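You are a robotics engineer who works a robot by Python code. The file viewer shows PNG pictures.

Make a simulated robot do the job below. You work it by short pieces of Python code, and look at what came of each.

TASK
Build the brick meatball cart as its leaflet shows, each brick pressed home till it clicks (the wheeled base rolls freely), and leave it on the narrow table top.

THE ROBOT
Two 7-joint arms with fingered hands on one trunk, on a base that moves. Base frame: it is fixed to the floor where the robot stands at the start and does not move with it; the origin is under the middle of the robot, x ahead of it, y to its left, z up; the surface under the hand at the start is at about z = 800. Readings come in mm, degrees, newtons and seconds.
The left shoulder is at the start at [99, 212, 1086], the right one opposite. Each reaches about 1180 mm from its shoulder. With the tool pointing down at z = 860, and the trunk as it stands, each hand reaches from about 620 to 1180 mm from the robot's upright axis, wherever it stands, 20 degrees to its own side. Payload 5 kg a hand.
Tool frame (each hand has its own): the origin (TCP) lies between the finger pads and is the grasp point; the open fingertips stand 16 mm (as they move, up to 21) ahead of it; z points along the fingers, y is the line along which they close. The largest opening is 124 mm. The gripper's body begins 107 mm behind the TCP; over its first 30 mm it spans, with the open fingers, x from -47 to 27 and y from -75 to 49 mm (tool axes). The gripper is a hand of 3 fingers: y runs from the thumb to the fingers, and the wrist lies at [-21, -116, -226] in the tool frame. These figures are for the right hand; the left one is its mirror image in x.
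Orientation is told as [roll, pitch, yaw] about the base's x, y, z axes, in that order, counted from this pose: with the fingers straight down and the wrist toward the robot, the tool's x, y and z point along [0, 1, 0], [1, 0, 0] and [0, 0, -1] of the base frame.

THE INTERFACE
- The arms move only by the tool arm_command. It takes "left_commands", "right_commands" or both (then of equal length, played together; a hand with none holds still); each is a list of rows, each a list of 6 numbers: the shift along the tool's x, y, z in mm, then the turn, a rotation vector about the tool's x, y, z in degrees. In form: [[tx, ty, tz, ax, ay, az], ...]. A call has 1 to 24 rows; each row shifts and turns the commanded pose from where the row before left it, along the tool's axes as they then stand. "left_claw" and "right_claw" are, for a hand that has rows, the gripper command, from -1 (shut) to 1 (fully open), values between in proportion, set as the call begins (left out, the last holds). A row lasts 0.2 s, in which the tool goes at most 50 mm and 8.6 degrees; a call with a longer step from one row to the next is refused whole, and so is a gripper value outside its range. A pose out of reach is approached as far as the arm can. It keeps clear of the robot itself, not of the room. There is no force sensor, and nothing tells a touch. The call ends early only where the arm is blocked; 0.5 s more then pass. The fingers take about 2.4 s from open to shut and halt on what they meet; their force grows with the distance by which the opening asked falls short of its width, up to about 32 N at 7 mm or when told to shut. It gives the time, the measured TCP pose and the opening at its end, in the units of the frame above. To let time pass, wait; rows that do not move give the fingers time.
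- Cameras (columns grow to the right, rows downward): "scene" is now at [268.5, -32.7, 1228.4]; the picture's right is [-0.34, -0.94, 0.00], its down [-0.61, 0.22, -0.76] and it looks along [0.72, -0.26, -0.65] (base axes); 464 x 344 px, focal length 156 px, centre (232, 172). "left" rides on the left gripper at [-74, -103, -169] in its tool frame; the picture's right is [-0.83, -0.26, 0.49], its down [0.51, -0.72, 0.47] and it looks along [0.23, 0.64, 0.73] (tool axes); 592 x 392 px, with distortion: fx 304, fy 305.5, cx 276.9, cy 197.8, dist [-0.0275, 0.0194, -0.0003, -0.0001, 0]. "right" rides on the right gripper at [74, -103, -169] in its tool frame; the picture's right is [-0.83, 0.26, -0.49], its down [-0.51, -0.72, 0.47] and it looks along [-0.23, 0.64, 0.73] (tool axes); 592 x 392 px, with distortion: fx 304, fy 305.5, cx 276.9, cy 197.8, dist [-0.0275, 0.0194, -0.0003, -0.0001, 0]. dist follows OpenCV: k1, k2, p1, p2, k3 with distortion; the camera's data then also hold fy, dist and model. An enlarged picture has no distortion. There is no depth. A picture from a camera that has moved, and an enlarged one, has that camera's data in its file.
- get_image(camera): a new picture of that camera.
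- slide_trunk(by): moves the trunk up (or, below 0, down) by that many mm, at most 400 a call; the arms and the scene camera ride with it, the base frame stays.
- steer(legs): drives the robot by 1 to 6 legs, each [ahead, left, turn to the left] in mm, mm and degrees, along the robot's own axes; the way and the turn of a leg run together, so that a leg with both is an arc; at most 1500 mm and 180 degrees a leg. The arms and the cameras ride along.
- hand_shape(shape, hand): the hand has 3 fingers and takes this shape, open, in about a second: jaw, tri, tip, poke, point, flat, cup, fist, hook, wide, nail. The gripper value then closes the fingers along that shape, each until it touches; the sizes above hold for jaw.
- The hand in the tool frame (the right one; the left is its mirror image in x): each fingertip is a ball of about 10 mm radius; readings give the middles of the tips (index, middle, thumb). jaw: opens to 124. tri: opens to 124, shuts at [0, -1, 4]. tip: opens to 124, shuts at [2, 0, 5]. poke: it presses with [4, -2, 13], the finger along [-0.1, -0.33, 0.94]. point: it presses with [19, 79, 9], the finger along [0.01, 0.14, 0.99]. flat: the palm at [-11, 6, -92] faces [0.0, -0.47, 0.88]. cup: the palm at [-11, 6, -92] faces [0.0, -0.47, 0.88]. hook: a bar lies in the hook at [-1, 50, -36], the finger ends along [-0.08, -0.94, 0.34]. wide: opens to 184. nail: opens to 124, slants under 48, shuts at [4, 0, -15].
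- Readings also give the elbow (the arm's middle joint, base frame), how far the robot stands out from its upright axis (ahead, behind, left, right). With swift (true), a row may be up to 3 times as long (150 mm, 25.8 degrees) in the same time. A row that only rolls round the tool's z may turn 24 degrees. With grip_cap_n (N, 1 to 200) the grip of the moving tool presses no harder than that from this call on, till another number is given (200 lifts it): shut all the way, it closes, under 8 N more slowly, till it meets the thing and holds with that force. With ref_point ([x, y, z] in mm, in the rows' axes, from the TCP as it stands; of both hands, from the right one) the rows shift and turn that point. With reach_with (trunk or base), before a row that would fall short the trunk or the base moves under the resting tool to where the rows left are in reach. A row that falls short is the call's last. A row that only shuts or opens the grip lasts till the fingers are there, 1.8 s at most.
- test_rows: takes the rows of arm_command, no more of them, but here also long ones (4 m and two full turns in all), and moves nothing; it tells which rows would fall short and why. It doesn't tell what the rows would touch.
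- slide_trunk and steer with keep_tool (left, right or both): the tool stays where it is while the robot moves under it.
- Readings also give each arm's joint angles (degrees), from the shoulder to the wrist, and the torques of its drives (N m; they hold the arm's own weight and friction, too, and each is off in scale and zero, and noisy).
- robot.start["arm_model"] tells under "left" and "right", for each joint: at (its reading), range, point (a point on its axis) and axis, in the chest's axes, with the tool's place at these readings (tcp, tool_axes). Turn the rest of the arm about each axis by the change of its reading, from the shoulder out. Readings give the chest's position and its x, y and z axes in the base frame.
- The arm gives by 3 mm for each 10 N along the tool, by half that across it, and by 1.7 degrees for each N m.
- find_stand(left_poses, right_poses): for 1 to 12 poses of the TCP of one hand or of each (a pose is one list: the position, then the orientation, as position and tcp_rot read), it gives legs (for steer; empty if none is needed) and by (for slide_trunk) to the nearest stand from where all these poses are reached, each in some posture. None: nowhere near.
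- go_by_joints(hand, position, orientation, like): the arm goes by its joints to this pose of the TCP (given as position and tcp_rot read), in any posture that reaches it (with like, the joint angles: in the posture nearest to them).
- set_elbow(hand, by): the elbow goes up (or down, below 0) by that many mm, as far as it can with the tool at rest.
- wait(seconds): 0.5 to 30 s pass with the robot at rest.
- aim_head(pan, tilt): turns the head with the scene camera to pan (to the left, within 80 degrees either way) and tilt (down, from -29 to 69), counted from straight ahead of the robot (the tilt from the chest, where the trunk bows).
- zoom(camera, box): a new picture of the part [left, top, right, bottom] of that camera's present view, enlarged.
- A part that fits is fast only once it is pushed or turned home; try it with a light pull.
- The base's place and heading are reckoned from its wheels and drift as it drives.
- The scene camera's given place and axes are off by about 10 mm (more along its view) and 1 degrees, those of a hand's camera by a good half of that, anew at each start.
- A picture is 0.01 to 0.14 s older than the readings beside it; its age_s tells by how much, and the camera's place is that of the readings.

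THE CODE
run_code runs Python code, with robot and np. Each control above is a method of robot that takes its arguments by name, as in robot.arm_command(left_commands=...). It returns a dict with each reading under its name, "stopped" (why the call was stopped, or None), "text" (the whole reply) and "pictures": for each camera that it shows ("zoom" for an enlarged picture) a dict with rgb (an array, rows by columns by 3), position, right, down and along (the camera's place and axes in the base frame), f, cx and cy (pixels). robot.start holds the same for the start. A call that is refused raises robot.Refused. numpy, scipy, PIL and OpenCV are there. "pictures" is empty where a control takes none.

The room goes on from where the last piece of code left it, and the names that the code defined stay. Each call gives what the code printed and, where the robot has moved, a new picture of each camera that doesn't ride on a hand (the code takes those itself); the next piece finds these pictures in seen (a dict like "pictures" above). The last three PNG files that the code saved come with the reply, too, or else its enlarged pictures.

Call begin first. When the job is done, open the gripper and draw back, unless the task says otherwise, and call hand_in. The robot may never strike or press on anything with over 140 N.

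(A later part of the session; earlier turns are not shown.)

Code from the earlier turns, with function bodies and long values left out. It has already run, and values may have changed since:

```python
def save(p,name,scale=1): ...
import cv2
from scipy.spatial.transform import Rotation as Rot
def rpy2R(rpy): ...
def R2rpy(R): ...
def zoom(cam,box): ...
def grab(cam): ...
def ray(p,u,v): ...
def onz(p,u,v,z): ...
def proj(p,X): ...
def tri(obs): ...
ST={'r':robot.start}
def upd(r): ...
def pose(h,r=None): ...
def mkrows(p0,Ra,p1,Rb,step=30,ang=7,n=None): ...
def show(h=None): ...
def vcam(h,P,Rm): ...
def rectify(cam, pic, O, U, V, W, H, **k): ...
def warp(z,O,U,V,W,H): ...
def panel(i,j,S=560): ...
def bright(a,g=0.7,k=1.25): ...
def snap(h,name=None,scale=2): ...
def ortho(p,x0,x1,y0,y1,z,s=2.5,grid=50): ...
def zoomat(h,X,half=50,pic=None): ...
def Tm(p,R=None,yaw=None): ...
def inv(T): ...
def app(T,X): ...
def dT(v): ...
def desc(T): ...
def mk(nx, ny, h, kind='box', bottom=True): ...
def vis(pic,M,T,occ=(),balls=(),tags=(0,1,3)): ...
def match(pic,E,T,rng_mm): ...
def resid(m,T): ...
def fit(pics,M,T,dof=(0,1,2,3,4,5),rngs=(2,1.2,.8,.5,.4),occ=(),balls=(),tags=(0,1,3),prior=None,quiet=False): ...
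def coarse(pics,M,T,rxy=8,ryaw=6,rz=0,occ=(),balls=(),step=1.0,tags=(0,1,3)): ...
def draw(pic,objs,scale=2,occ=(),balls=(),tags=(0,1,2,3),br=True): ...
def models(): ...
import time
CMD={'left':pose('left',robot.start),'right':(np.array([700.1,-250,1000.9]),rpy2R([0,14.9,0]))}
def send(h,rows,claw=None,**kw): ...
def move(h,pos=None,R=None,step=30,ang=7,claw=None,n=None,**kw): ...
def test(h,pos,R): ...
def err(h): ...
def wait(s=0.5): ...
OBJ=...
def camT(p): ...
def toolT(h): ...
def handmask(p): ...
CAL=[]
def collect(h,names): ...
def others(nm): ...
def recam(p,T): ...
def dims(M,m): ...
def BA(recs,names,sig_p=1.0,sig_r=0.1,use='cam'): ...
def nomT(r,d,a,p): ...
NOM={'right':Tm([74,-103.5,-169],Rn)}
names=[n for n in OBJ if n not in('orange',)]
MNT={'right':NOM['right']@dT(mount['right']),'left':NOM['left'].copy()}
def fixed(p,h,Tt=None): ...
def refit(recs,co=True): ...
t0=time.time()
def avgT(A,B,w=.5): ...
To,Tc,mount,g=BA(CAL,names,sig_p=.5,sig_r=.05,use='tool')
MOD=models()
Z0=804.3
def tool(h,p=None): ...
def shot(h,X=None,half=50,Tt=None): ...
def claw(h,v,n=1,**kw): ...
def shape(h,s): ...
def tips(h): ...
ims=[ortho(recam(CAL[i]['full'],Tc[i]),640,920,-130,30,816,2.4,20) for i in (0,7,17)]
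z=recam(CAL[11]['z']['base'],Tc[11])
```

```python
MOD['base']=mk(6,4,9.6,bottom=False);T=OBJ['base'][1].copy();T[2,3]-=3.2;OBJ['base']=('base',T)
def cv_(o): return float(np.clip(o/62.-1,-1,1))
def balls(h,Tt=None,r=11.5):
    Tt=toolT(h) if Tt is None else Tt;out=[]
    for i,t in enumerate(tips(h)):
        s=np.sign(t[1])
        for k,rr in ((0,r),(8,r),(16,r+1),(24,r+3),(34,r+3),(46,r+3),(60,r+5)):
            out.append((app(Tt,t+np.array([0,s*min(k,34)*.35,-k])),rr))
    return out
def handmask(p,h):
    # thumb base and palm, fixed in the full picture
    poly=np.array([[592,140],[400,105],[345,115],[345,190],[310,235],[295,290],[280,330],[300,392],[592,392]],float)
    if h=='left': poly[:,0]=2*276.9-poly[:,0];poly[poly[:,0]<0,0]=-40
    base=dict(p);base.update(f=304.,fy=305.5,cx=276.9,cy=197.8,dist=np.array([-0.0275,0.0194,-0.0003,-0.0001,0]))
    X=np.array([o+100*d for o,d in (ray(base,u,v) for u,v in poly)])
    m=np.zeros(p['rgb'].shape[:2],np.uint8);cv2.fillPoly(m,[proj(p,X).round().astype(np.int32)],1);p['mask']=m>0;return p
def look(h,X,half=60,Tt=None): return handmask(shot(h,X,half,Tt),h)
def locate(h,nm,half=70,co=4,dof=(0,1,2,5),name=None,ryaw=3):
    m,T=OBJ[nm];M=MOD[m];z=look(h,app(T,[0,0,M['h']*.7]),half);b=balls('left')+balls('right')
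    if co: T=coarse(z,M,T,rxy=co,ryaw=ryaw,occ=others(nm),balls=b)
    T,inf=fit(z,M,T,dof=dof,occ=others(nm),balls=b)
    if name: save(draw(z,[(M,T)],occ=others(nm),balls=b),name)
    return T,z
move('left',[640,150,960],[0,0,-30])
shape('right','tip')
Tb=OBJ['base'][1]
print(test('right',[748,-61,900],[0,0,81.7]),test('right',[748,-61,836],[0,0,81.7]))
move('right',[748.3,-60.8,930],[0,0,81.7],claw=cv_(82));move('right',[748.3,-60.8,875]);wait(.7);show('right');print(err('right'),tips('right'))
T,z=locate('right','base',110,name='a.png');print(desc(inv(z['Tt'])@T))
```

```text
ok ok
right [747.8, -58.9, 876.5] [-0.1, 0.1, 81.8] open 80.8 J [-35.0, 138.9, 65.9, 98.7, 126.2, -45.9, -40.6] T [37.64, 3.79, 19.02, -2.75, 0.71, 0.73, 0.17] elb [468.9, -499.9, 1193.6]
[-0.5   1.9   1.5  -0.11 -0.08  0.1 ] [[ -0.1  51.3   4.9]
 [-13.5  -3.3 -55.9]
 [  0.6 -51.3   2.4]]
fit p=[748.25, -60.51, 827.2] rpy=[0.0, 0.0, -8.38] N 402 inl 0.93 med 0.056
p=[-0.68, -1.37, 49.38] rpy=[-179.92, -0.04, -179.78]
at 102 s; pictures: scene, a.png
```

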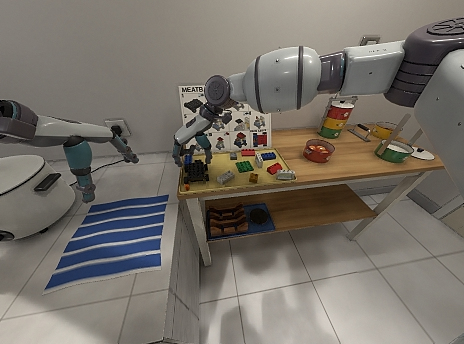

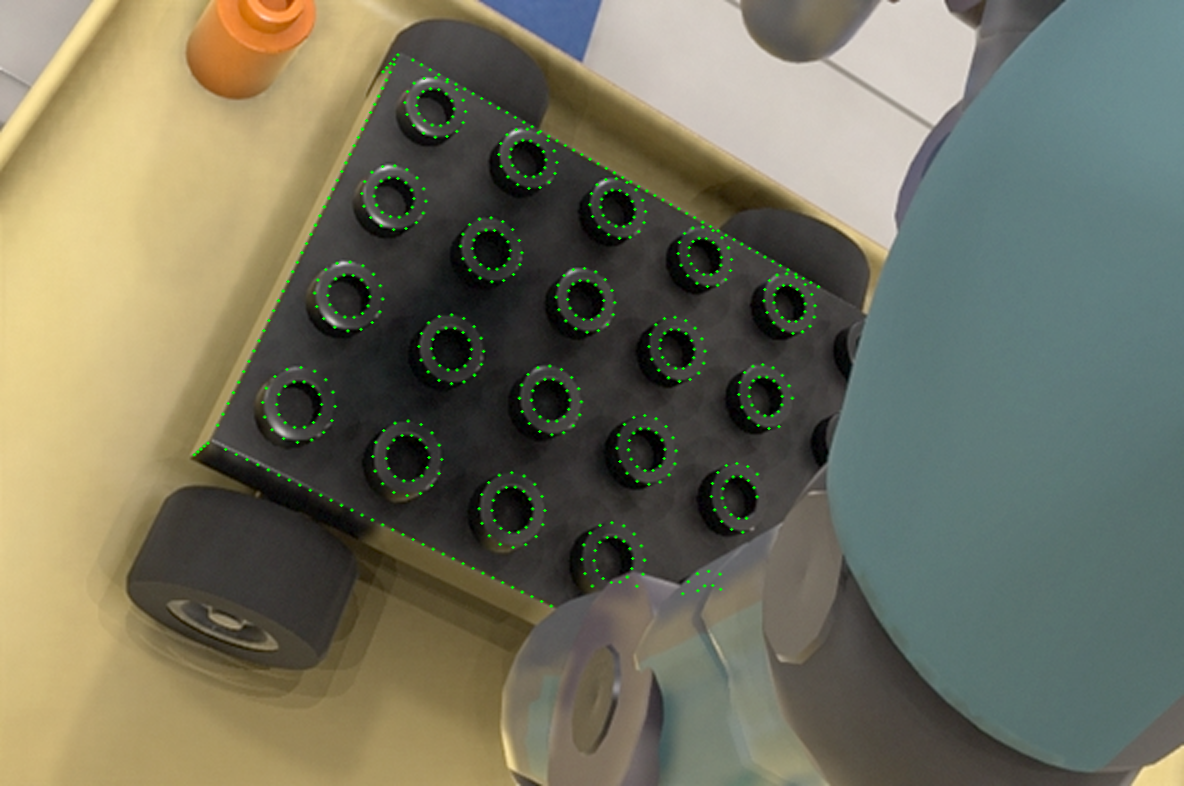

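```python
def rel(h,d,r=(0,0,0),step=10,**kw):
    p,Rm=CMD[h];return move(h,p+Rm@np.array(d,float),Rm@Rot.from_rotvec(np.radians(r)).as_matrix(),step=step,**kw)
def wmove(h,d,step=10,**kw): return move(h,CMD[h][0]+np.array(d,float),step=step,**kw)
rel('right',[-.7,-1.3,40.3],step=8);wait(.5);show('right')
claw('right',-1,grip_cap_n=18);wait(.5);show('right');print(tips('right'))
wmove('right',[0,0,12],step=4);wmove('right',[0,0,38]);wait(.5);show('right')
OBJ['base']=('base',Tm([0,0,50])@T)
T,z=locate('right','base',110,name='a.png',dof=range(6));G=inv(z['Tt'])@T;print(desc(G))
```

```text
right [746.0, -61.3, 834.8] [-0.1, 0.1, 81.8] open 80.8 J [-37.8, 139.0, 64.7, 98.8, 124.7, -43.1, -41.7] T [39.8, 2.75, 19.81, -1.83, 0.46, 0.64, 0.19] elb [472.7, -502.7, 1176.2]
right [746.0, -61.2, 834.9] [-0.1, 0.2, 81.8] open 56.5 J [-37.8, 139.1, 64.7, 98.8, 124.7, -43.1, -41.7] T [39.36, 3.57, 19.3, -3.12, 0.65, 0.56, 0.23] elb [472.7, -502.7, 1176.2]
[[  0.   38.4   4.9]
 [-12.7  -4.8 -69.1]
 [  0.3 -40.6   2.9]]
right [746.4, -62.0, 885.3] [-0.1, 0.2, 81.8] open 48.4 J [-34.4, 138.7, 66.2, 98.8, 126.6, -46.6, -40.5] T [38.79, 3.9, 20.71, -3.81, 0.62, 0.87, 0.37] elb [465.1, -505.3, 1197.8]
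fit p=[745.86, -59.57, 871.66] rpy=[-0.07, -2.1, -7.41] N 292 inl 0.31 med 0.128
p=[0.88, 2.05, 13.31] rpy=[-179.94, 2.07, 179.28]
at 109 s; pictures: scene, a.png
```

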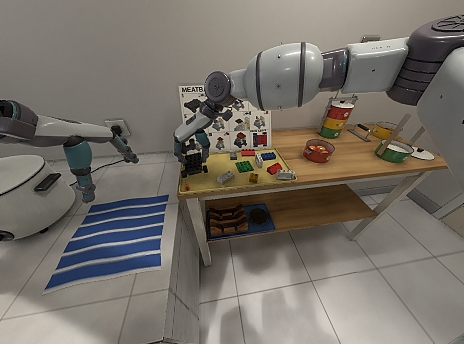

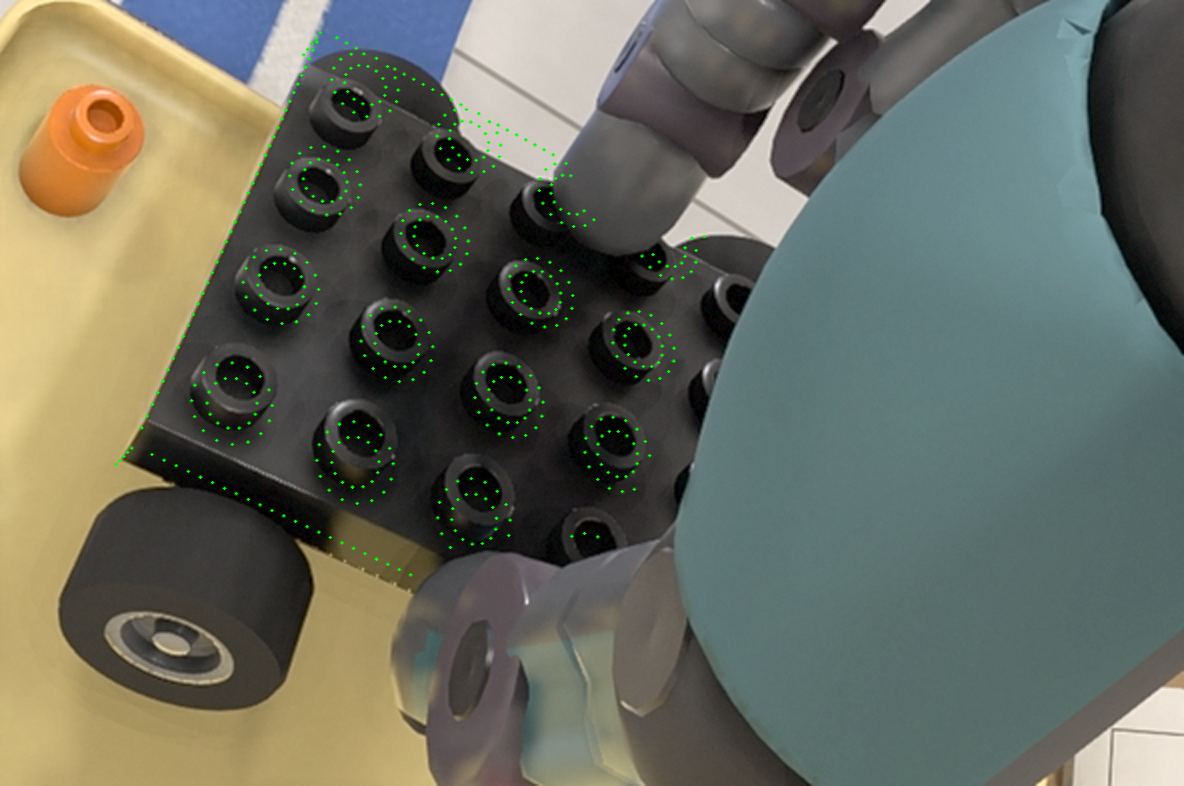

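```python
b=balls('right');best=[]
T0=OBJ['base'][1]
for roll in (-20,-15,-10,-5):
    T1=T0@dT(np.array([0,0,-3,roll,0,0.]));T1=coarse(z,MOD['base'],T1,rxy=5,ryaw=0,rz=4.5,balls=b)
    T1,inf=fit(z,MOD['base'],T1,balls=b);best.append((inf['inl'],T1))
T=max(best,key=lambda a:a[0])[1];print(desc(inv(z['Tt'])@T));print(tips('right'),app(inv(T)@z['Tt'],tips('right')))
save(draw(z,[(MOD['base'],T)],balls=b),'a.png')
save(bright(zoomat('scene',[746,-60,870],30)['rgb']),'b.png',2)
```

```text
fit p=[747.94, -61.14, 864.72] rpy=[-17.42, -6.67, -8.37] N 294 inl 0.52 med 0.084
fit p=[747.74, -58.1, 866.84] rpy=[-9.56, -5.52, -8.06] N 279 inl 0.96 med 0.064
fit p=[747.74, -58.1, 866.84] rpy=[-9.56, -5.52, -8.06] N 279 inl 0.96 med 0.064
fit p=[746.51, -61.42, 869.23] rpy=[-5.33, -3.94, -7.83] N 285 inl 0.40 med 0.129
p=[-0.78, 3.78, 18.12] rpy=[170.57, 5.49, 179.93]
[[  0.   33.9   5. ]
 [-12.9  -2.  -71. ]
 [  1.  -33.9   3. ]] [[  0.52  27.56  17.89]
 [ 20.59 -20.06  85.42]
 [ -0.37 -39.66   8.85]]
at 109 s; pictures: a.png, b.png
```

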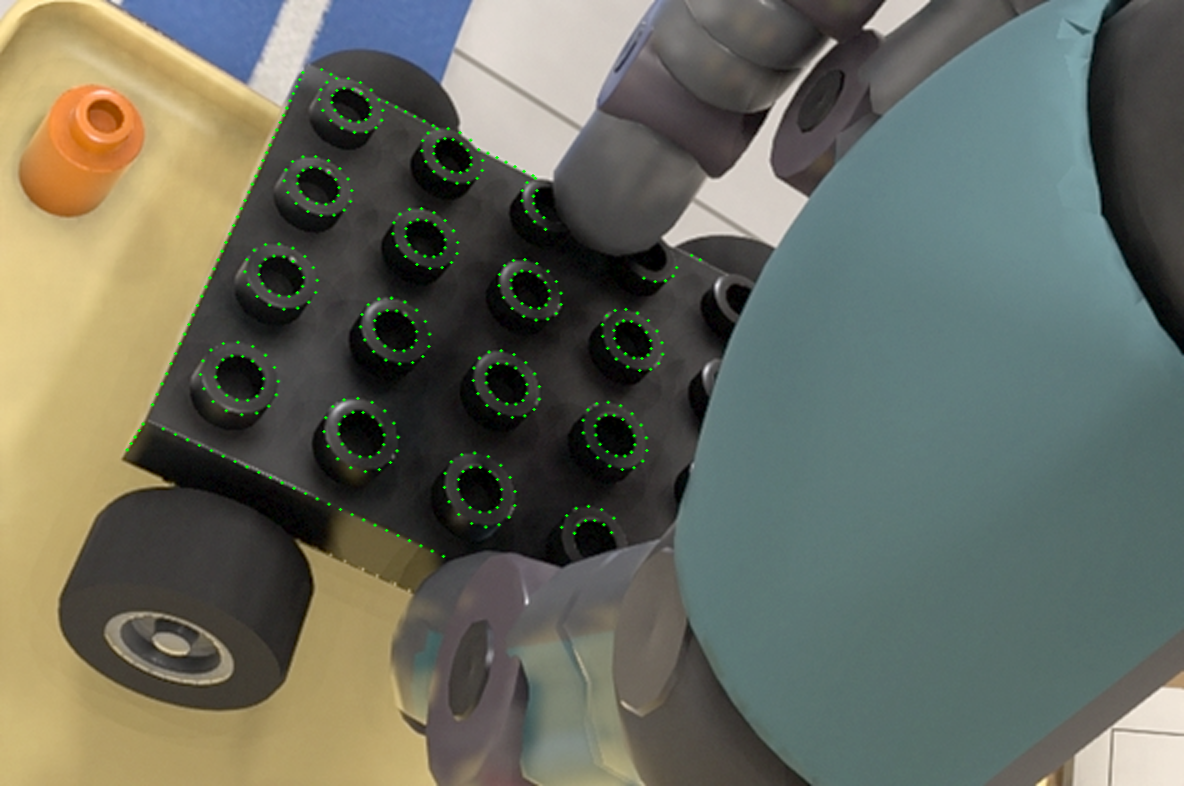

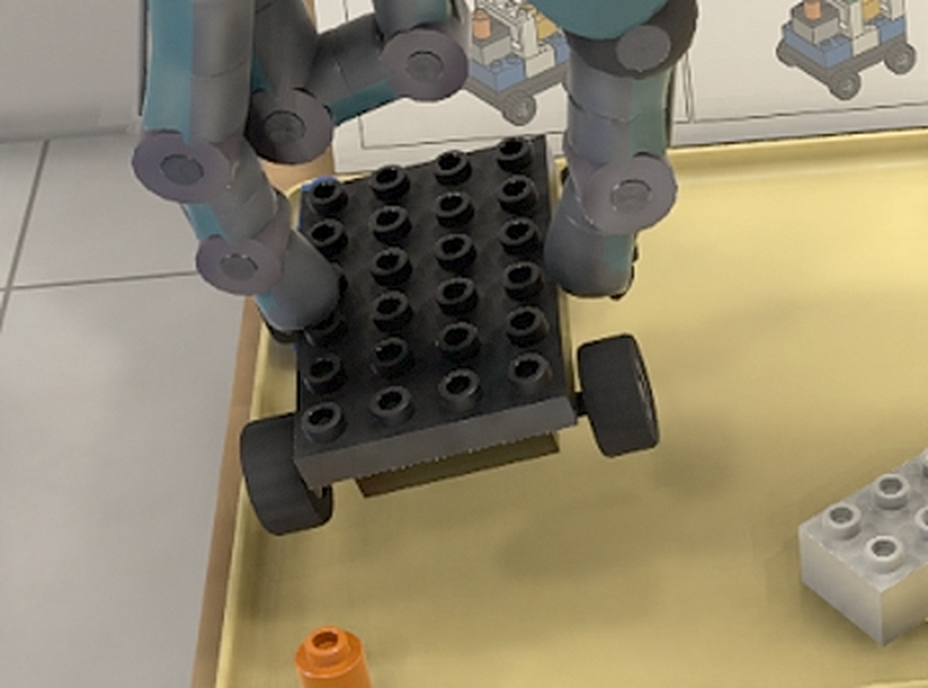

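```python
def drawtips(im,pic,h,Tt=None,scale=2,r=10):
    Tt=toolT(h) if Tt is None else Tt
    for t in app(Tt,tips(h)):
        d=t-pic['position'];d/=np.linalg.norm(d);a=np.cross(d,[0,0,1.]);a/=np.linalg.norm(a);b_=np.cross(d,a)
        th=np.linspace(0,2*np.pi,40);uv=proj(pic,t+r*(np.cos(th)[:,None]*a+np.sin(th)[:,None]*b_))*scale
        cv2.polylines(im,[uv.round().astype(np.int32)],True,(255,60,60),1,cv2.LINE_AA)
    return im
save(drawtips(draw(z,[]),z,'right',z['Tt']),'a.png')
wh=app(T,[[sx*32,sy*41,-8.3] for sx in(1,-1) for sy in (1,-1)]);print(wh,wh[:,2]-14-Z0)
low=(wh[:,2]-14-Z0).min()
wmove('right',[0,-4,-(low-2)],step=8);wmove('right',[0,0,-10],step=2.5);wait(.5);show('right');print(tips('right'))
z=look('right',[748,-62,836],110);save(draw(z,[]),'b.png')
```

```text
[[ 786.18  -24.1   855.  ]
 [ 773.55 -103.98  868.55]
 [ 723.11  -15.17  848.84]
 [ 710.48  -95.05  862.39]] [36.7  50.25 30.54 44.09]
right [746.8, -64.8, 851.4] [0.0, -0.5, 81.8] open 48.2 J [-37.0, 138.3, 65.4, 98.9, 125.5, -44.1, -42.1] T [33.2, 3.38, 17.52, -1.88, 0.46, 0.31, 0.18] elb [463.4, -505.4, 1181.4]
[[  0.   33.9   5. ]
 [-12.9  -2.  -71. ]
 [  0.5 -35.1   3.5]]
at 112 s; pictures: scene, a.png, b.png
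```

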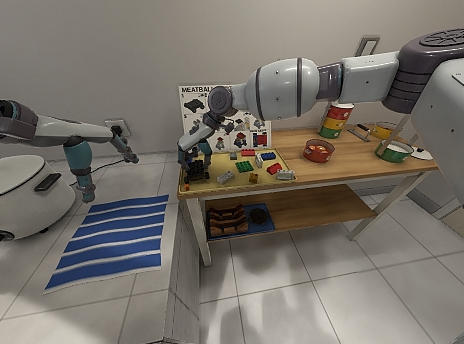

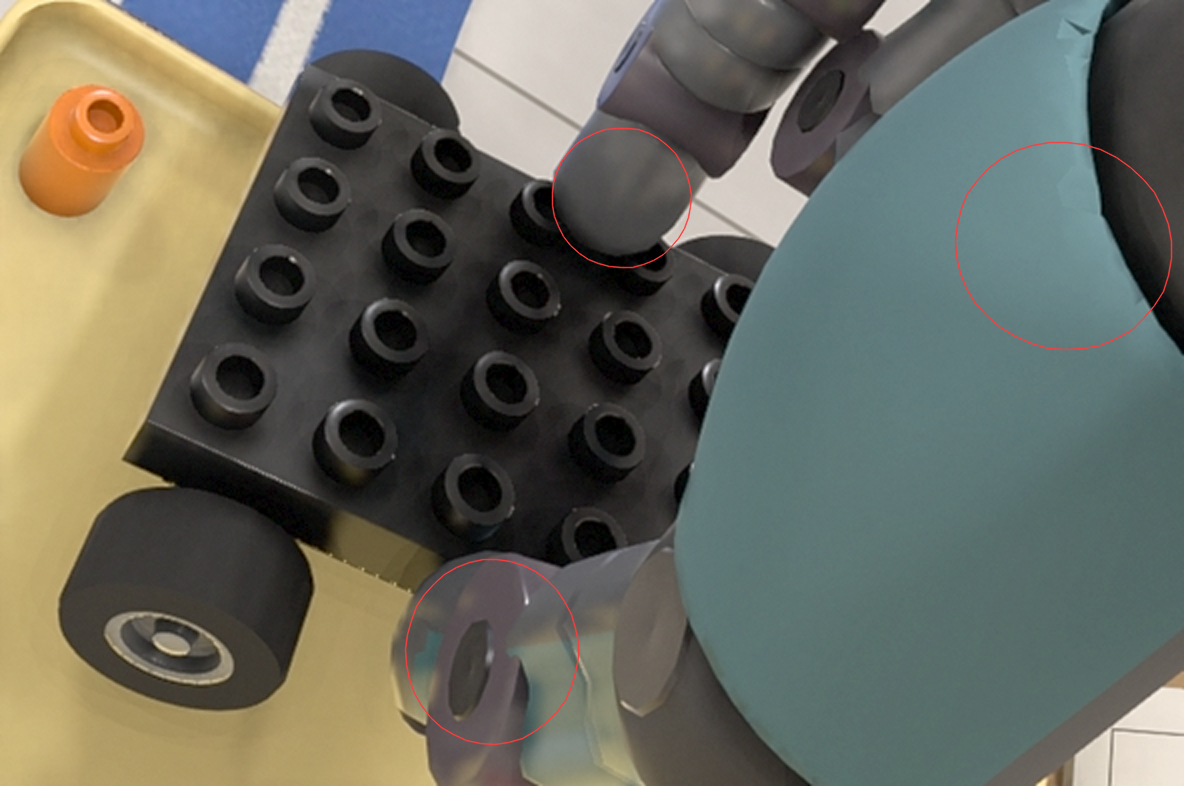

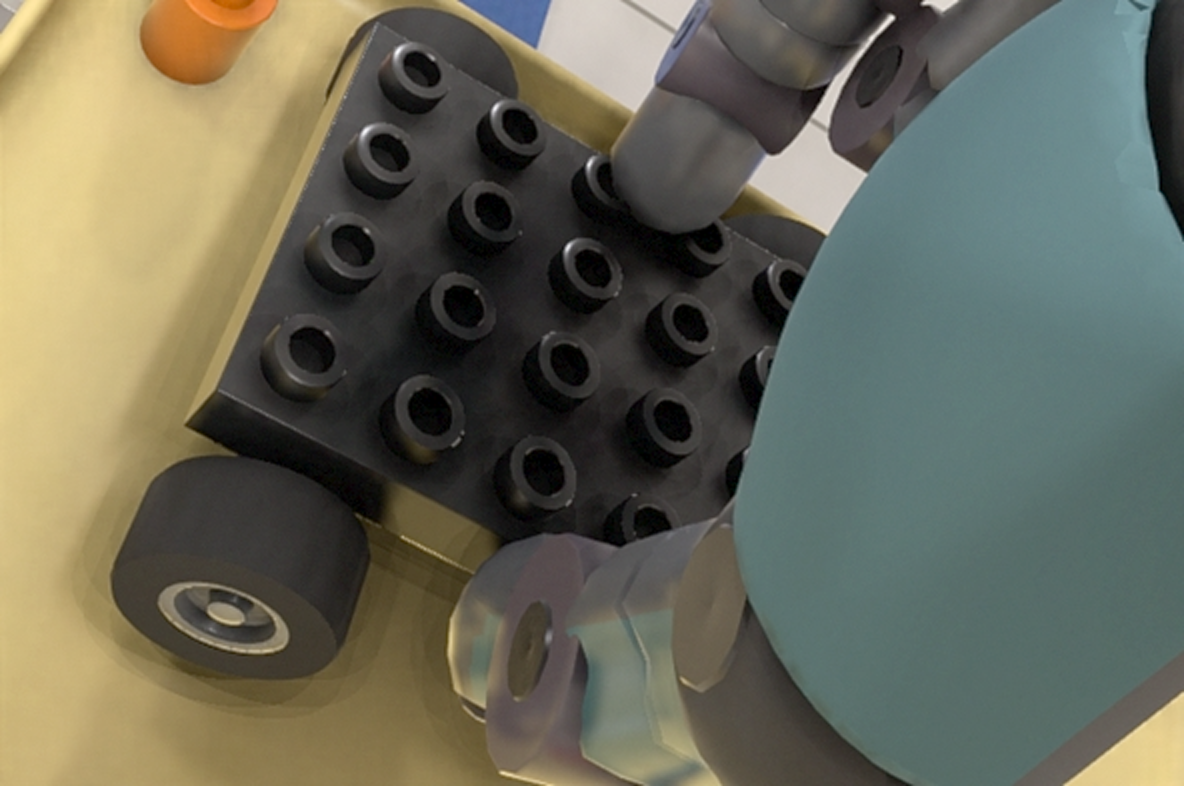

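```python
claw('right',cv_(48),grip_cap_n=5);wait(.5);print(ST['r']['right_opening'],tips('right'))
wmove('right',[0,0,1.5])
claw('right',cv_(58));claw('right',cv_(70));claw('right',cv_(82));wait(.5);show('right');print(tips('right'))
OBJ['base']=('base',Tm([748,-62,826.6],yaw=-8.3))
T,z=locate('right','base',110,name='a.png',dof=range(6),co=7);print(desc(inv(z['Tt'])@T))
```

```text
50.2 [[  1.2  34.1   5.4]
 [-12.8  -4.1 -67. ]
 [  0.8 -36.4   4. ]]
right [747.3, -64.5, 848.6] [0.0, 0.1, 81.9] open 80.8 J [-36.9, 138.6, 65.1, 98.8, 125.3, -44.3, -41.7] T [39.16, 3.12, 19.03, -2.35, 0.63, 0.47, 0.2] elb [466.5, -504.8, 1183.4]
[[ -0.1  49.7   4.9]
 [-13.2  -2.8 -57.2]
 [  0.1 -51.    4.3]]
fit p=[746.97, -64.07, 826.65] rpy=[-0.0, 0.01, -8.0] N 347 inl 0.96 med 0.051
p=[0.55, 0.03, 21.63] rpy=[-179.92, -0.0, 179.94]
at 118 s; pictures: scene, a.png
```

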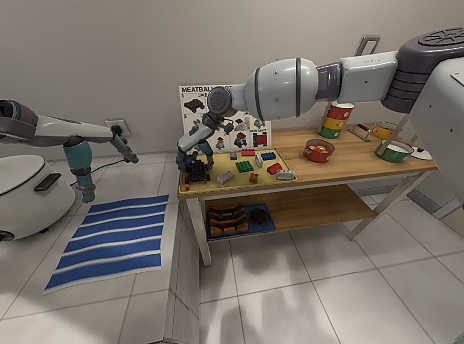

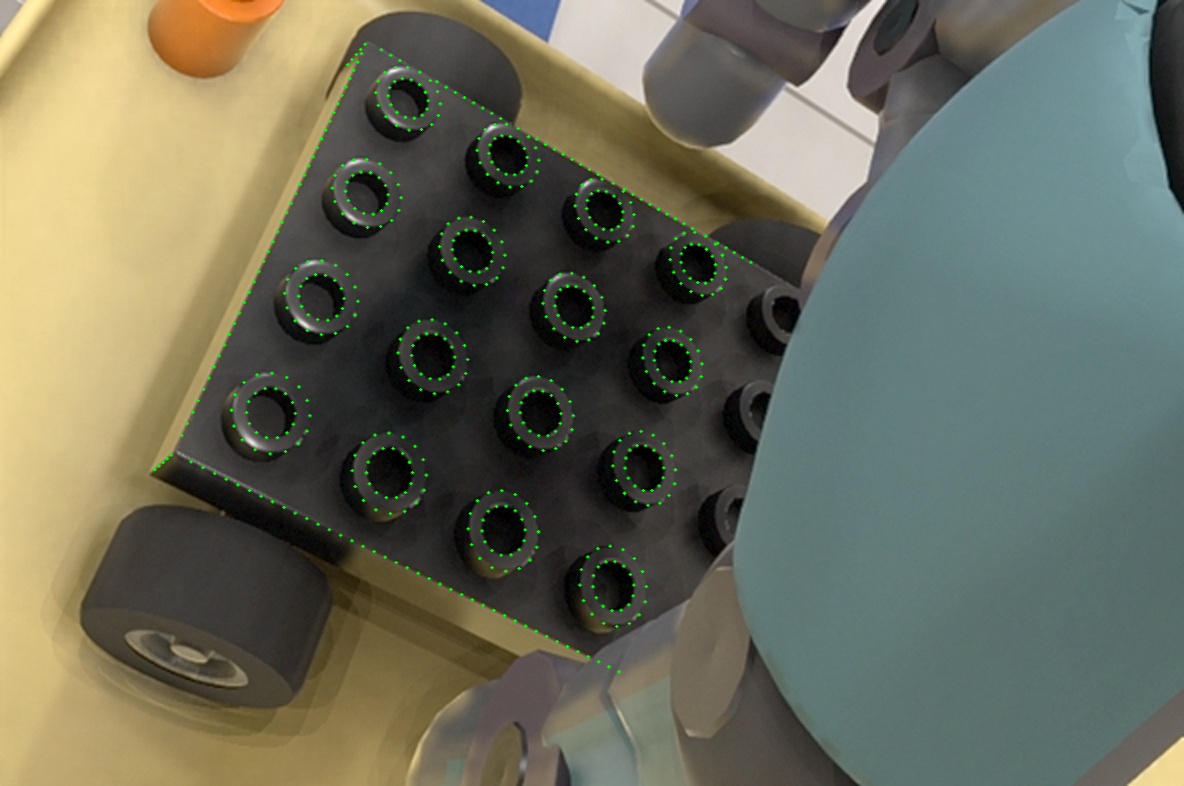

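```python
OBJ['base']=('base',T)
def inhand(h,nm,half=110,name=None,G=None,co=0,dof=range(6),tags=(0,1,3),rz=0):
    m,T=OBJ[nm];M=MOD[m];Tt=tool(h)
    if G is not None: T=Tt@G
    z=look(h,app(T,[0,0,M['h']*.7]),half,Tt);b=balls(h,Tt)
    if co: T=coarse(z,M,T,rxy=co,ryaw=3,rz=rz,balls=b)
    T,inf=fit(z,M,T,dof=dof,balls=b,tags=tags);G=inv(Tt)@T
    print('  G',desc(G),'open',ST['r'][h+'_opening'],'tips in obj',app(inv(G),tips(h)).round(1).tolist())
    if name: save(draw(z,[(M,T)],balls=b),name)
    return G,T
claw('right',cv_(76))
rel('right',[.5,0,16.3],step=5);wait(.5);G,T=inhand('right','base');show('right')
claw('right',-1,grip_cap_n=8);wait(.5);G,T=inhand('right','base',name='a.png')
wait(1);G,T=inhand('right','base')
wmove('right',[0,0,4],step=2);wait(.5);G,T=inhand('right','base',G=G);show('right')
wait(1);G,T=inhand('right','base',G=G,name='b.png')
```

```text
fit p=[746.13, -64.4, 826.4] rpy=[-0.01, -0.02, -8.02] N 303 inl 0.96 med 0.056
  G p=[0.05, 1.05, 5.3] rpy=[-179.96, 0.02, -180.0] open 76.2 tips in obj [[0.6, 45.6, 0.7], [13.3, -3.8, 62.5], [-0.0, -50.4, 1.1]]
right [746.1, -65.9, 832.0] [0.0, 0.1, 81.9] open 76.2 J [-38.0, 138.6, 64.6, 98.8, 124.7, -43.2, -42.1] T [39.11, 1.7, 19.56, -3.31, 0.73, 0.72, 0.23] elb [465.4, -505.6, 1174.4]
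fit p=[746.42, -64.63, 824.79] rpy=[-2.36, -0.06, -8.25] N 293 inl 0.40 med 0.097
  G p=[-0.26, 0.97, 6.7] rpy=[177.68, 0.07, -179.77] open 58.4 tips in obj [[-0.5, 36.7, 3.3], [13.1, -8.0, 75.5], [0.7, -42.0, 1.9]]
fit p=[746.01, -65.24, 825.79] rpy=[-3.36, 0.48, -8.46] N 290 inl 0.37 med 0.084
  G p=[0.06, 0.26, 5.76] rpy=[176.69, -0.48, -179.56] open 58.4 tips in obj [[-0.3, 37.4, 3.0], [12.7, -7.6, 75.7], [1.2, -41.2, 0.3]]
fit p=[745.78, -66.95, 830.77] rpy=[-0.28, 0.28, -7.9] N 289 inl 0.93 med 0.052
  G p=[0.18, -1.19, 4.73] rpy=[179.79, -0.27, 179.84] open 58.4 tips in obj [[0.2, 39.0, -0.0], [13.0, -2.2, 74.9], [0.9, -39.7, 1.5]]
right [746.1, -65.7, 835.4] [0.0, 0.1, 81.9] open 58.4 J [-37.8, 138.6, 64.7, 98.8, 124.8, -43.4, -42.1] T [39.16, 2.38, 18.89, -2.74, 0.75, 0.68, 0.18] elb [467.6, -504.0, 1176.1]
fit p=[745.78, -66.86, 830.67] rpy=[-0.26, 0.28, -7.9] N 289 inl 0.94 med 0.053
  G p=[0.17, -1.16, 4.77] rpy=[179.81, -0.26, 179.84] open 58.4 tips in obj [[0.2, 39.0, 0.0], [13.0, -2.2, 74.9], [0.9, -39.8, 1.5]]
at 125 s; pictures: scene, a.png, b.png
```

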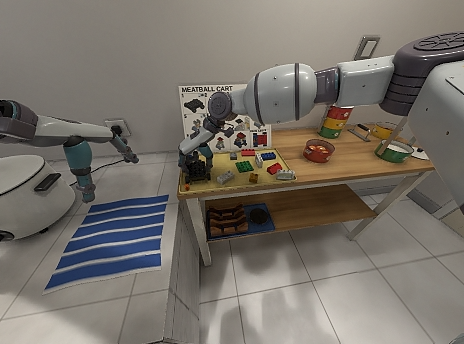

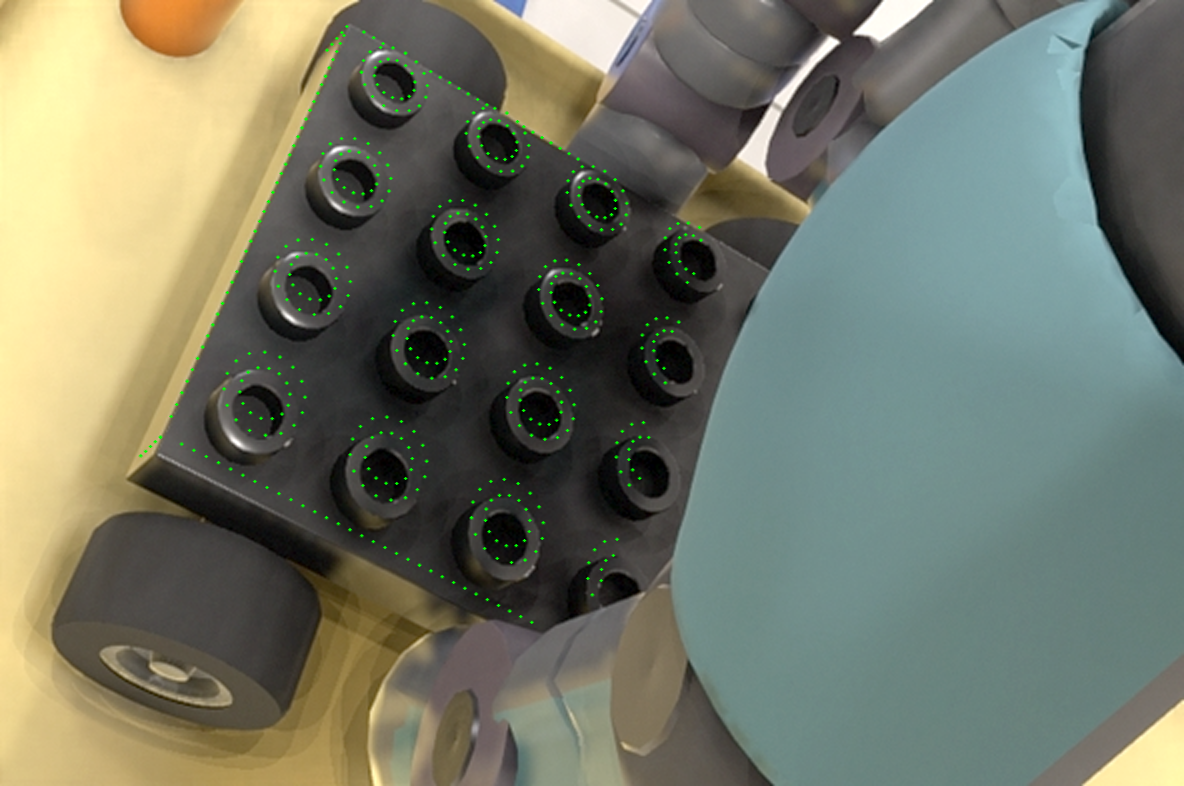

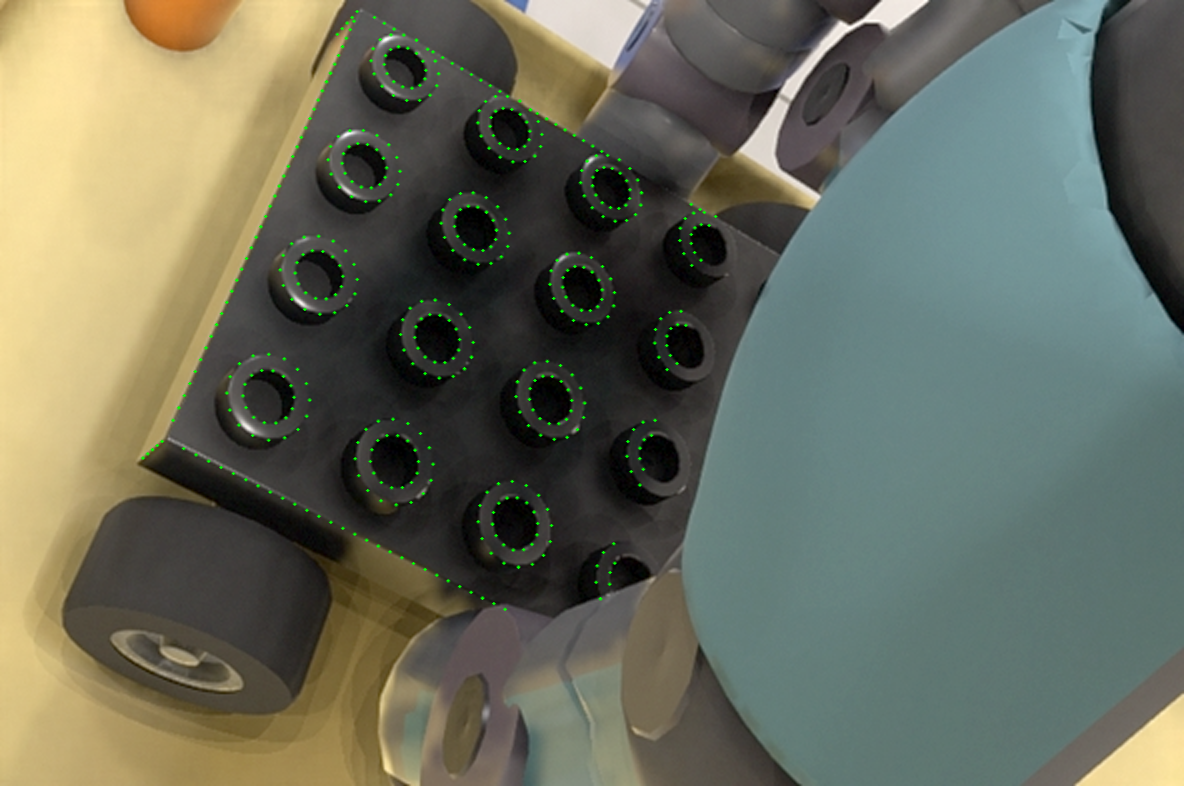

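```python
wmove('right',[0,0,30],step=5);wait(.5);G,T=inhand('right','base',G=G)
if abs(G[2,3]-4.75)<1.5:
    move('right',[770,-120,866],[0,0,36],step=10,ang=5)
    move('right',[792,-162,866],[0,0,-9],step=10,ang=5);wait(.5)
    G,T=inhand('right','base',G=G,name='a.png');show('right')
    save(draw(shot('right'),[]),'b.png')
```

```text
fit p=[746.99, -65.18, 860.79] rpy=[-0.3, 0.22, -7.87] N 289 inl 0.92 med 0.058
  G p=[0.14, -1.12, 4.8] rpy=[179.79, -0.2, 179.83] open 58.4 tips in obj [[0.2, 38.9, 0.0], [13.1, -2.3, 74.9], [0.8, -39.8, 1.6]]
fit p=[790.19, -160.5, 861.51] rpy=[0.2, 0.27, -98.62] N 288 inl 0.97 med 0.065
  G p=[0.06, -1.0, 5.06] rpy=[179.84, -0.31, 179.73] open 58.5 tips in obj [[0.1, 38.8, 0.3], [12.8, -2.4, 75.2], [-0.8, -39.8, 2.0]]
right [790.9, -160.5, 867.1] [0.0, -0.3, -8.9] open 58.5 J [-24.6, 138.6, 53.7, 112.1, 64.2, -60.4, 88.2] T [36.06, 5.89, 17.56, -4.91, -1.28, 0.08, 0.34] elb [438.1, -506.2, 1244.4]
at 134 s; pictures: scene, a.png, b.png
```

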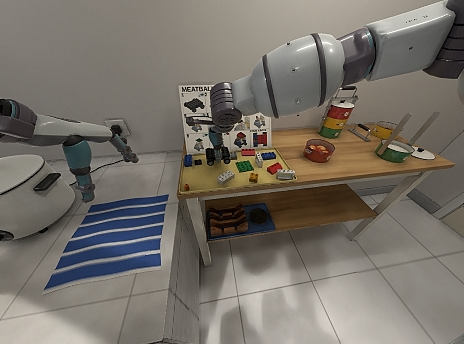

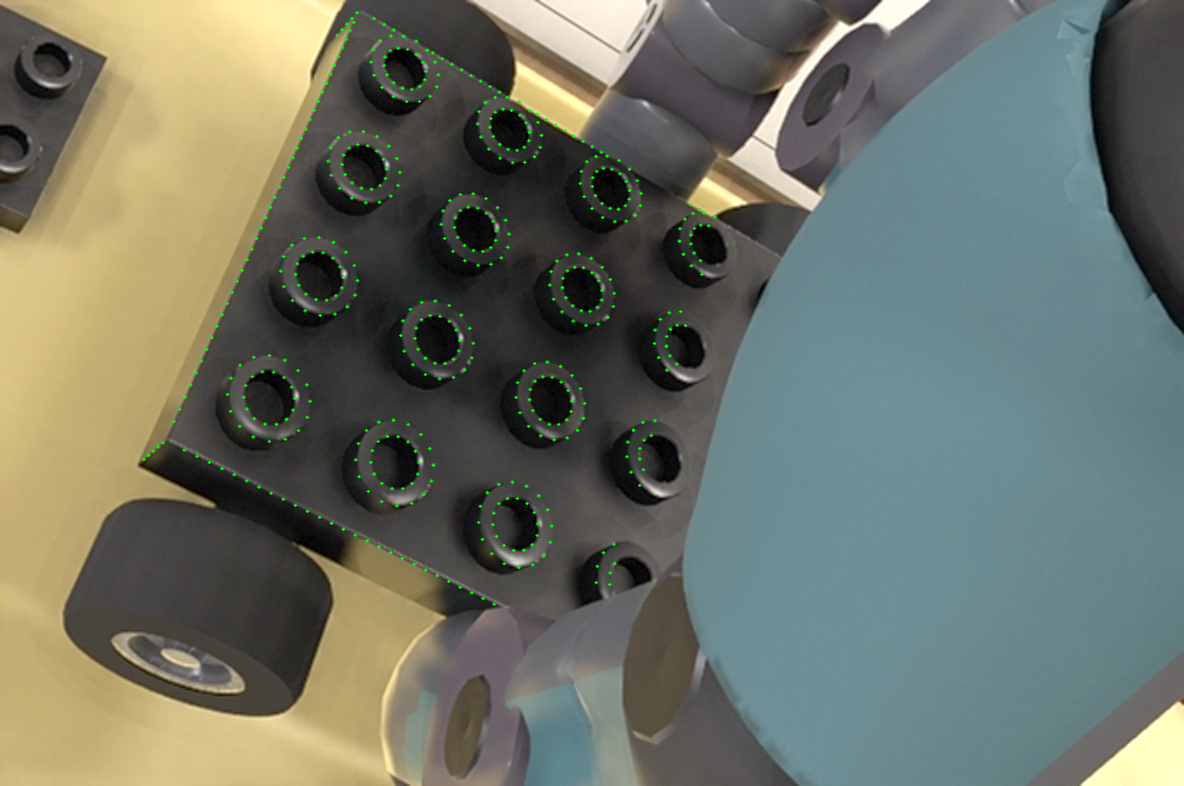

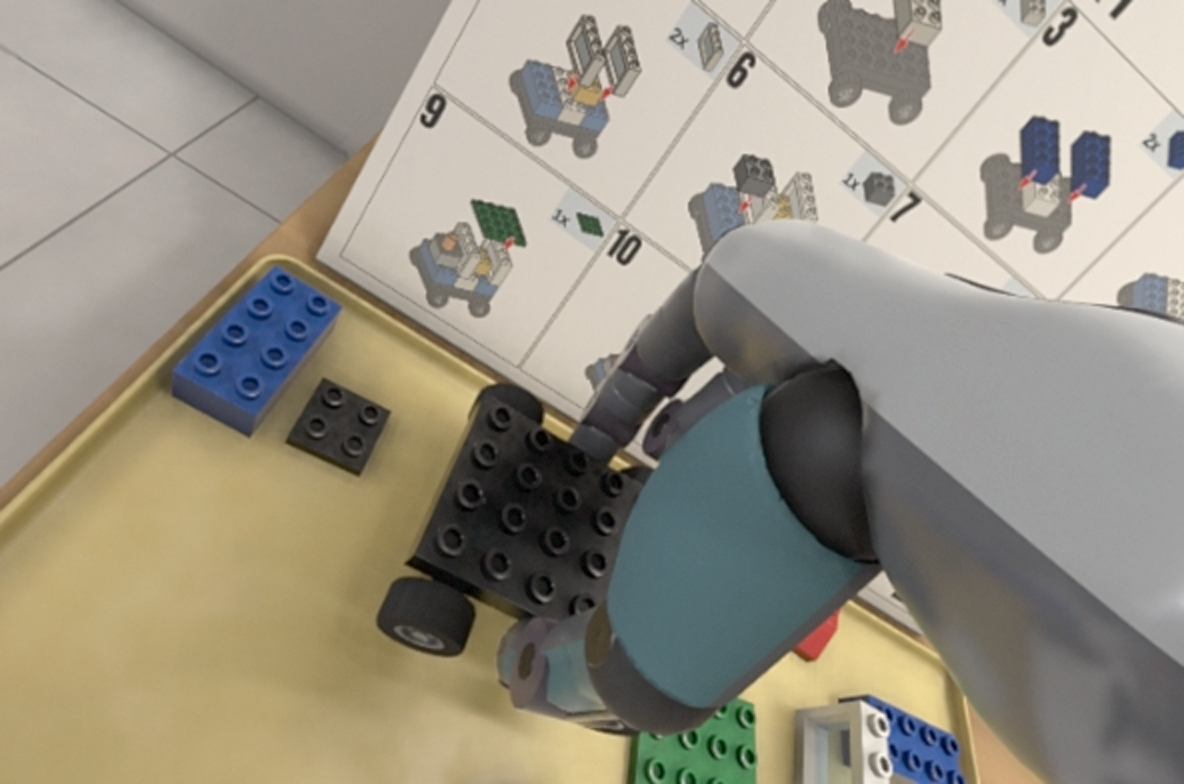

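```python
wmove('right',[0,3,-28],step=7);wmove('right',[0,0,-7],step=2);wait(.5);G,T=inhand('right','base',G=G);show('right')
claw('right',cv_(66));claw('right',cv_(80));wmove('right',[0,0,50],step=10);wait(.5)
OBJ['base']=('base',T)
T,z=locate('right','base',110,name='a.png');OBJ['base']=('base',T)
shape('right','tri')
Tw=OBJ['white'][1]
print(test('right',[692.8,-166.2,822],[0,0,24.3+90]),test('right',[692.8,-166.2,822],[0,0,24.3-90]))
print(test('right',[692.8,-166.2,822],[0,0,24.3]))
```

```text
fit p=[790.15, -157.85, 828.05] rpy=[-0.05, 0.32, -98.54] N 288 inl 0.96 med 0.074
  G p=[0.08, -1.2, 4.84] rpy=[179.6, -0.35, 179.69] open 58.5 tips in obj [[0.2, 39.0, 0.2], [12.8, -2.5, 75.0], [0.1, -39.8, 1.2]]
right [790.8, -157.5, 832.7] [0.0, -0.3, -8.9] open 58.5 J [-27.3, 139.5, 52.6, 111.8, 60.6, -59.1, 91.1] T [36.4, 4.47, 17.93, -3.35, -1.2, 0.13, 0.29] elb [449.1, -500.6, 1237.0]
fit p=[789.79, -158.25, 826.34] rpy=[-0.05, 0.32, -98.52] N 407 inl 0.80 med 0.078
ok ok
ok
at 143 s; pictures: scene, a.png
```

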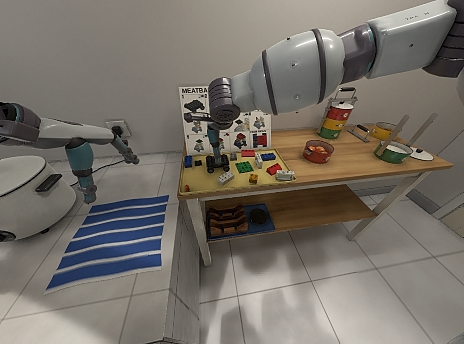

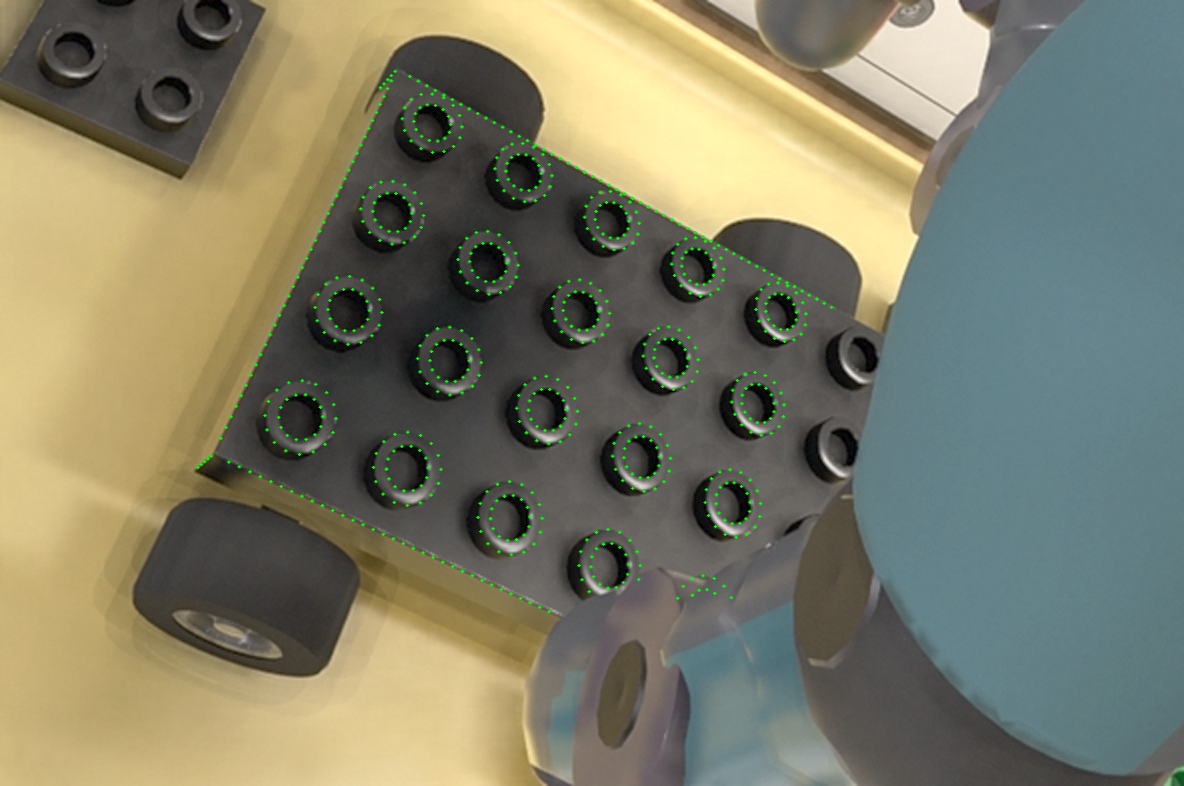

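```python
def yawof(T): return float(np.degrees(np.arctan2(T[1,0],T[0,0])))
def hover(h,nm,hyaw,off=(0,0),zt=18.0,opening=76,up=30,half=80,name='a.png',pitch=0):
    m,T=OBJ[nm];P=app(T,[off[0],off[1],zt])
    t=test(h,P,[0,pitch,hyaw])
    if t!='ok': print(t);return None
    zs=max(CMD[h][0][2],P[2]+up+35)
    move(h,np.r_[CMD[h][0][:2],zs],claw=cv_(opening))
    move(h,np.r_[P[:2],zs],[0,pitch,hyaw],step=25);move(h,P+[0,0,up],step=15);wait(.6)
    T,z=locate(h,nm,half,name=name);OBJ[nm]=(m,T)
    d=app(T,[off[0],off[1],zt])-z['Tt'][:3,3];print('to go',d,'err',err(h));return d
d=hover('right','white',24.3-90)
```

```text
fit p=[693.12, -167.31, 803.76] rpy=[0.0, 0.0, 24.32] N 297 inl 0.94 med 0.036
to go [  1.38  -1.85 -31.49] err [-1.43  1.25  0.77  0.   -0.    0.1 ]
at 150 s; pictures: scene, a.png
```

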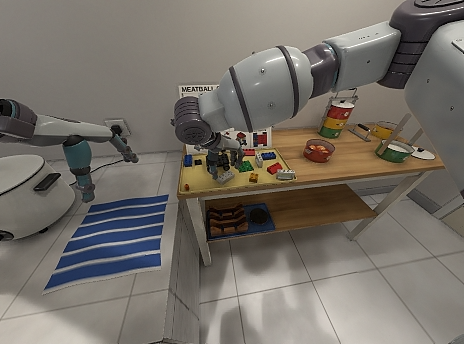

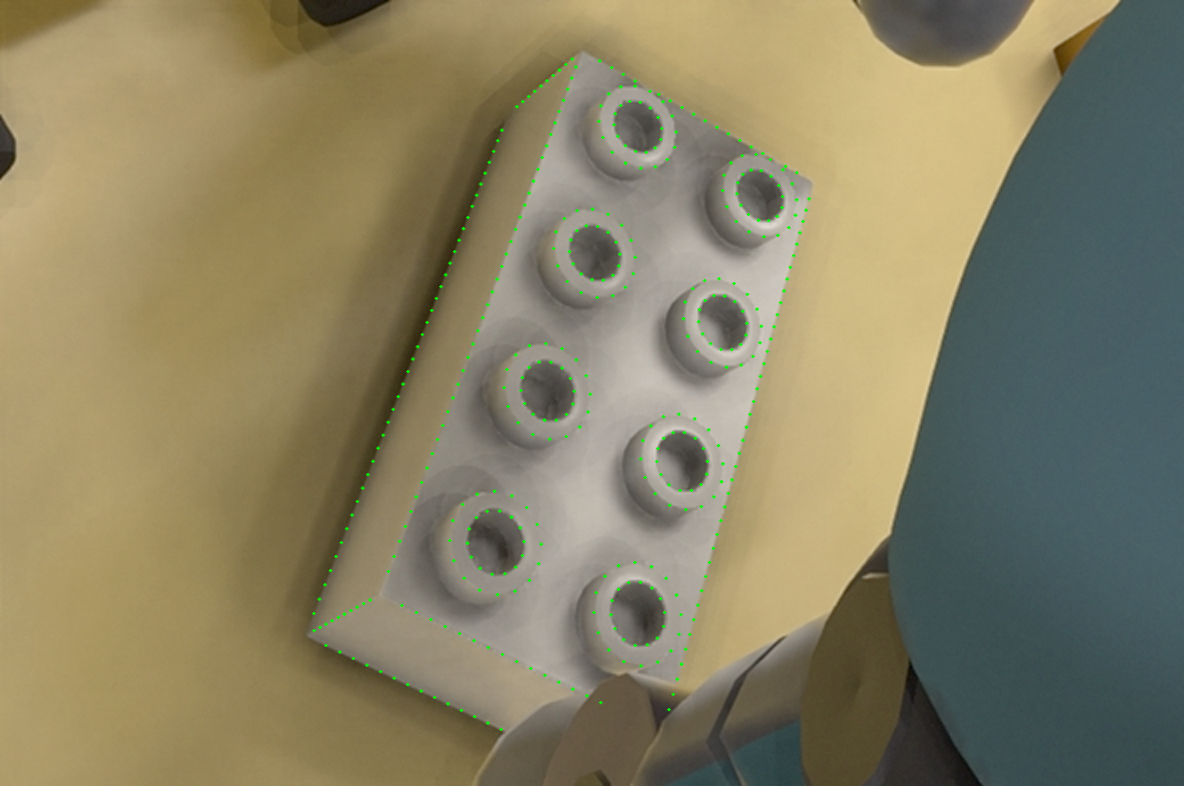

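```python
def descend(h,nm,d,off=(0,0),zt=18.0,half=80,name='a.png',tol=.6,n=2):
    m,T=OBJ[nm]
    wmove(h,d+[0,0,4],step=8);wait(.5)
    for i in range(n+1):
        T,z=locate(h,nm,half,name=name,co=2,ryaw=0);OBJ[nm]=(m,T)
        d=app(T,[off[0],off[1],zt])-z['Tt'][:3,3];print('to go',d)
        if np.abs(d).max()<tol or i==n: break
        wmove(h,d,step=2);wait(.5)
    return inv(z['Tt'])@T
G=descend('right','white',d,zt=17.5);show('right')
claw('right',-1,grip_cap_n=10);wait(.5);G,T=inhand('right','white',80,G=G,co=3)
wmove('right',[0,0,8],step=2);wait(.5);G,T=inhand('right','white',80,G=G,name='b.png');show('right')
```

```text
fit p=[692.9, -166.54, 803.64] rpy=[0.0, 0.0, 24.3] N 245 inl 0.94 med 0.038
to go [-0.05  1.48 -4.21]
fit p=[693.24, -166.73, 804.21] rpy=[0.0, 0.0, 24.38] N 223 inl 0.94 med 0.040
to go [ 0.45 -0.3   0.91]
fit p=[693.82, -166.44, 804.89] rpy=[0.0, 0.0, 24.38] N 227 inl 0.92 med 0.033
to go [ 0.46 -0.23 -0.11]
right [692.5, -165.5, 822.7] [0.0, 0.0, -65.6] open 75.9 J [-33.1, 145.4, 60.5, 116.5, 76.0, -97.2, 144.6] T [37.71, 1.44, 16.08, -4.2, -0.92, -0.99, 0.27] elb [493.3, -459.8, 1211.2]
fit p=[693.53, -165.59, 805.01] rpy=[-0.14, -0.54, 24.19] N 197 inl 0.91 med 0.028
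  G p=[0.4, -0.49, 17.38] rpy=[179.87, 0.51, 0.3] open 58.3 tips in obj [[11.5, -39.3, 12.5], [-12.4, -38.7, 12.6], [-0.1, 41.0, 13.5]]
fit p=[693.04, -165.55, 811.84] rpy=[-0.13, -0.62, 24.1] N 198 inl 0.95 med 0.022
  G p=[0.47, -0.56, 17.31] rpy=[179.9, 0.61, 0.33] open 58.3 tips in obj [[11.5, -39.3, 12.4], [-12.4, -38.8, 12.6], [-0.2, 40.9, 13.4]]
right [692.6, -165.7, 829.1] [0.0, 0.0, -65.6] open 58.3 J [-32.4, 145.3, 60.7, 116.6, 76.6, -97.5, 144.2] T [36.34, 3.75, 16.78, -3.81, -1.08, -1.11, 0.45] elb [488.3, -458.7, 1217.1]
at 157 s; pictures: scene, a.png, b.png
```

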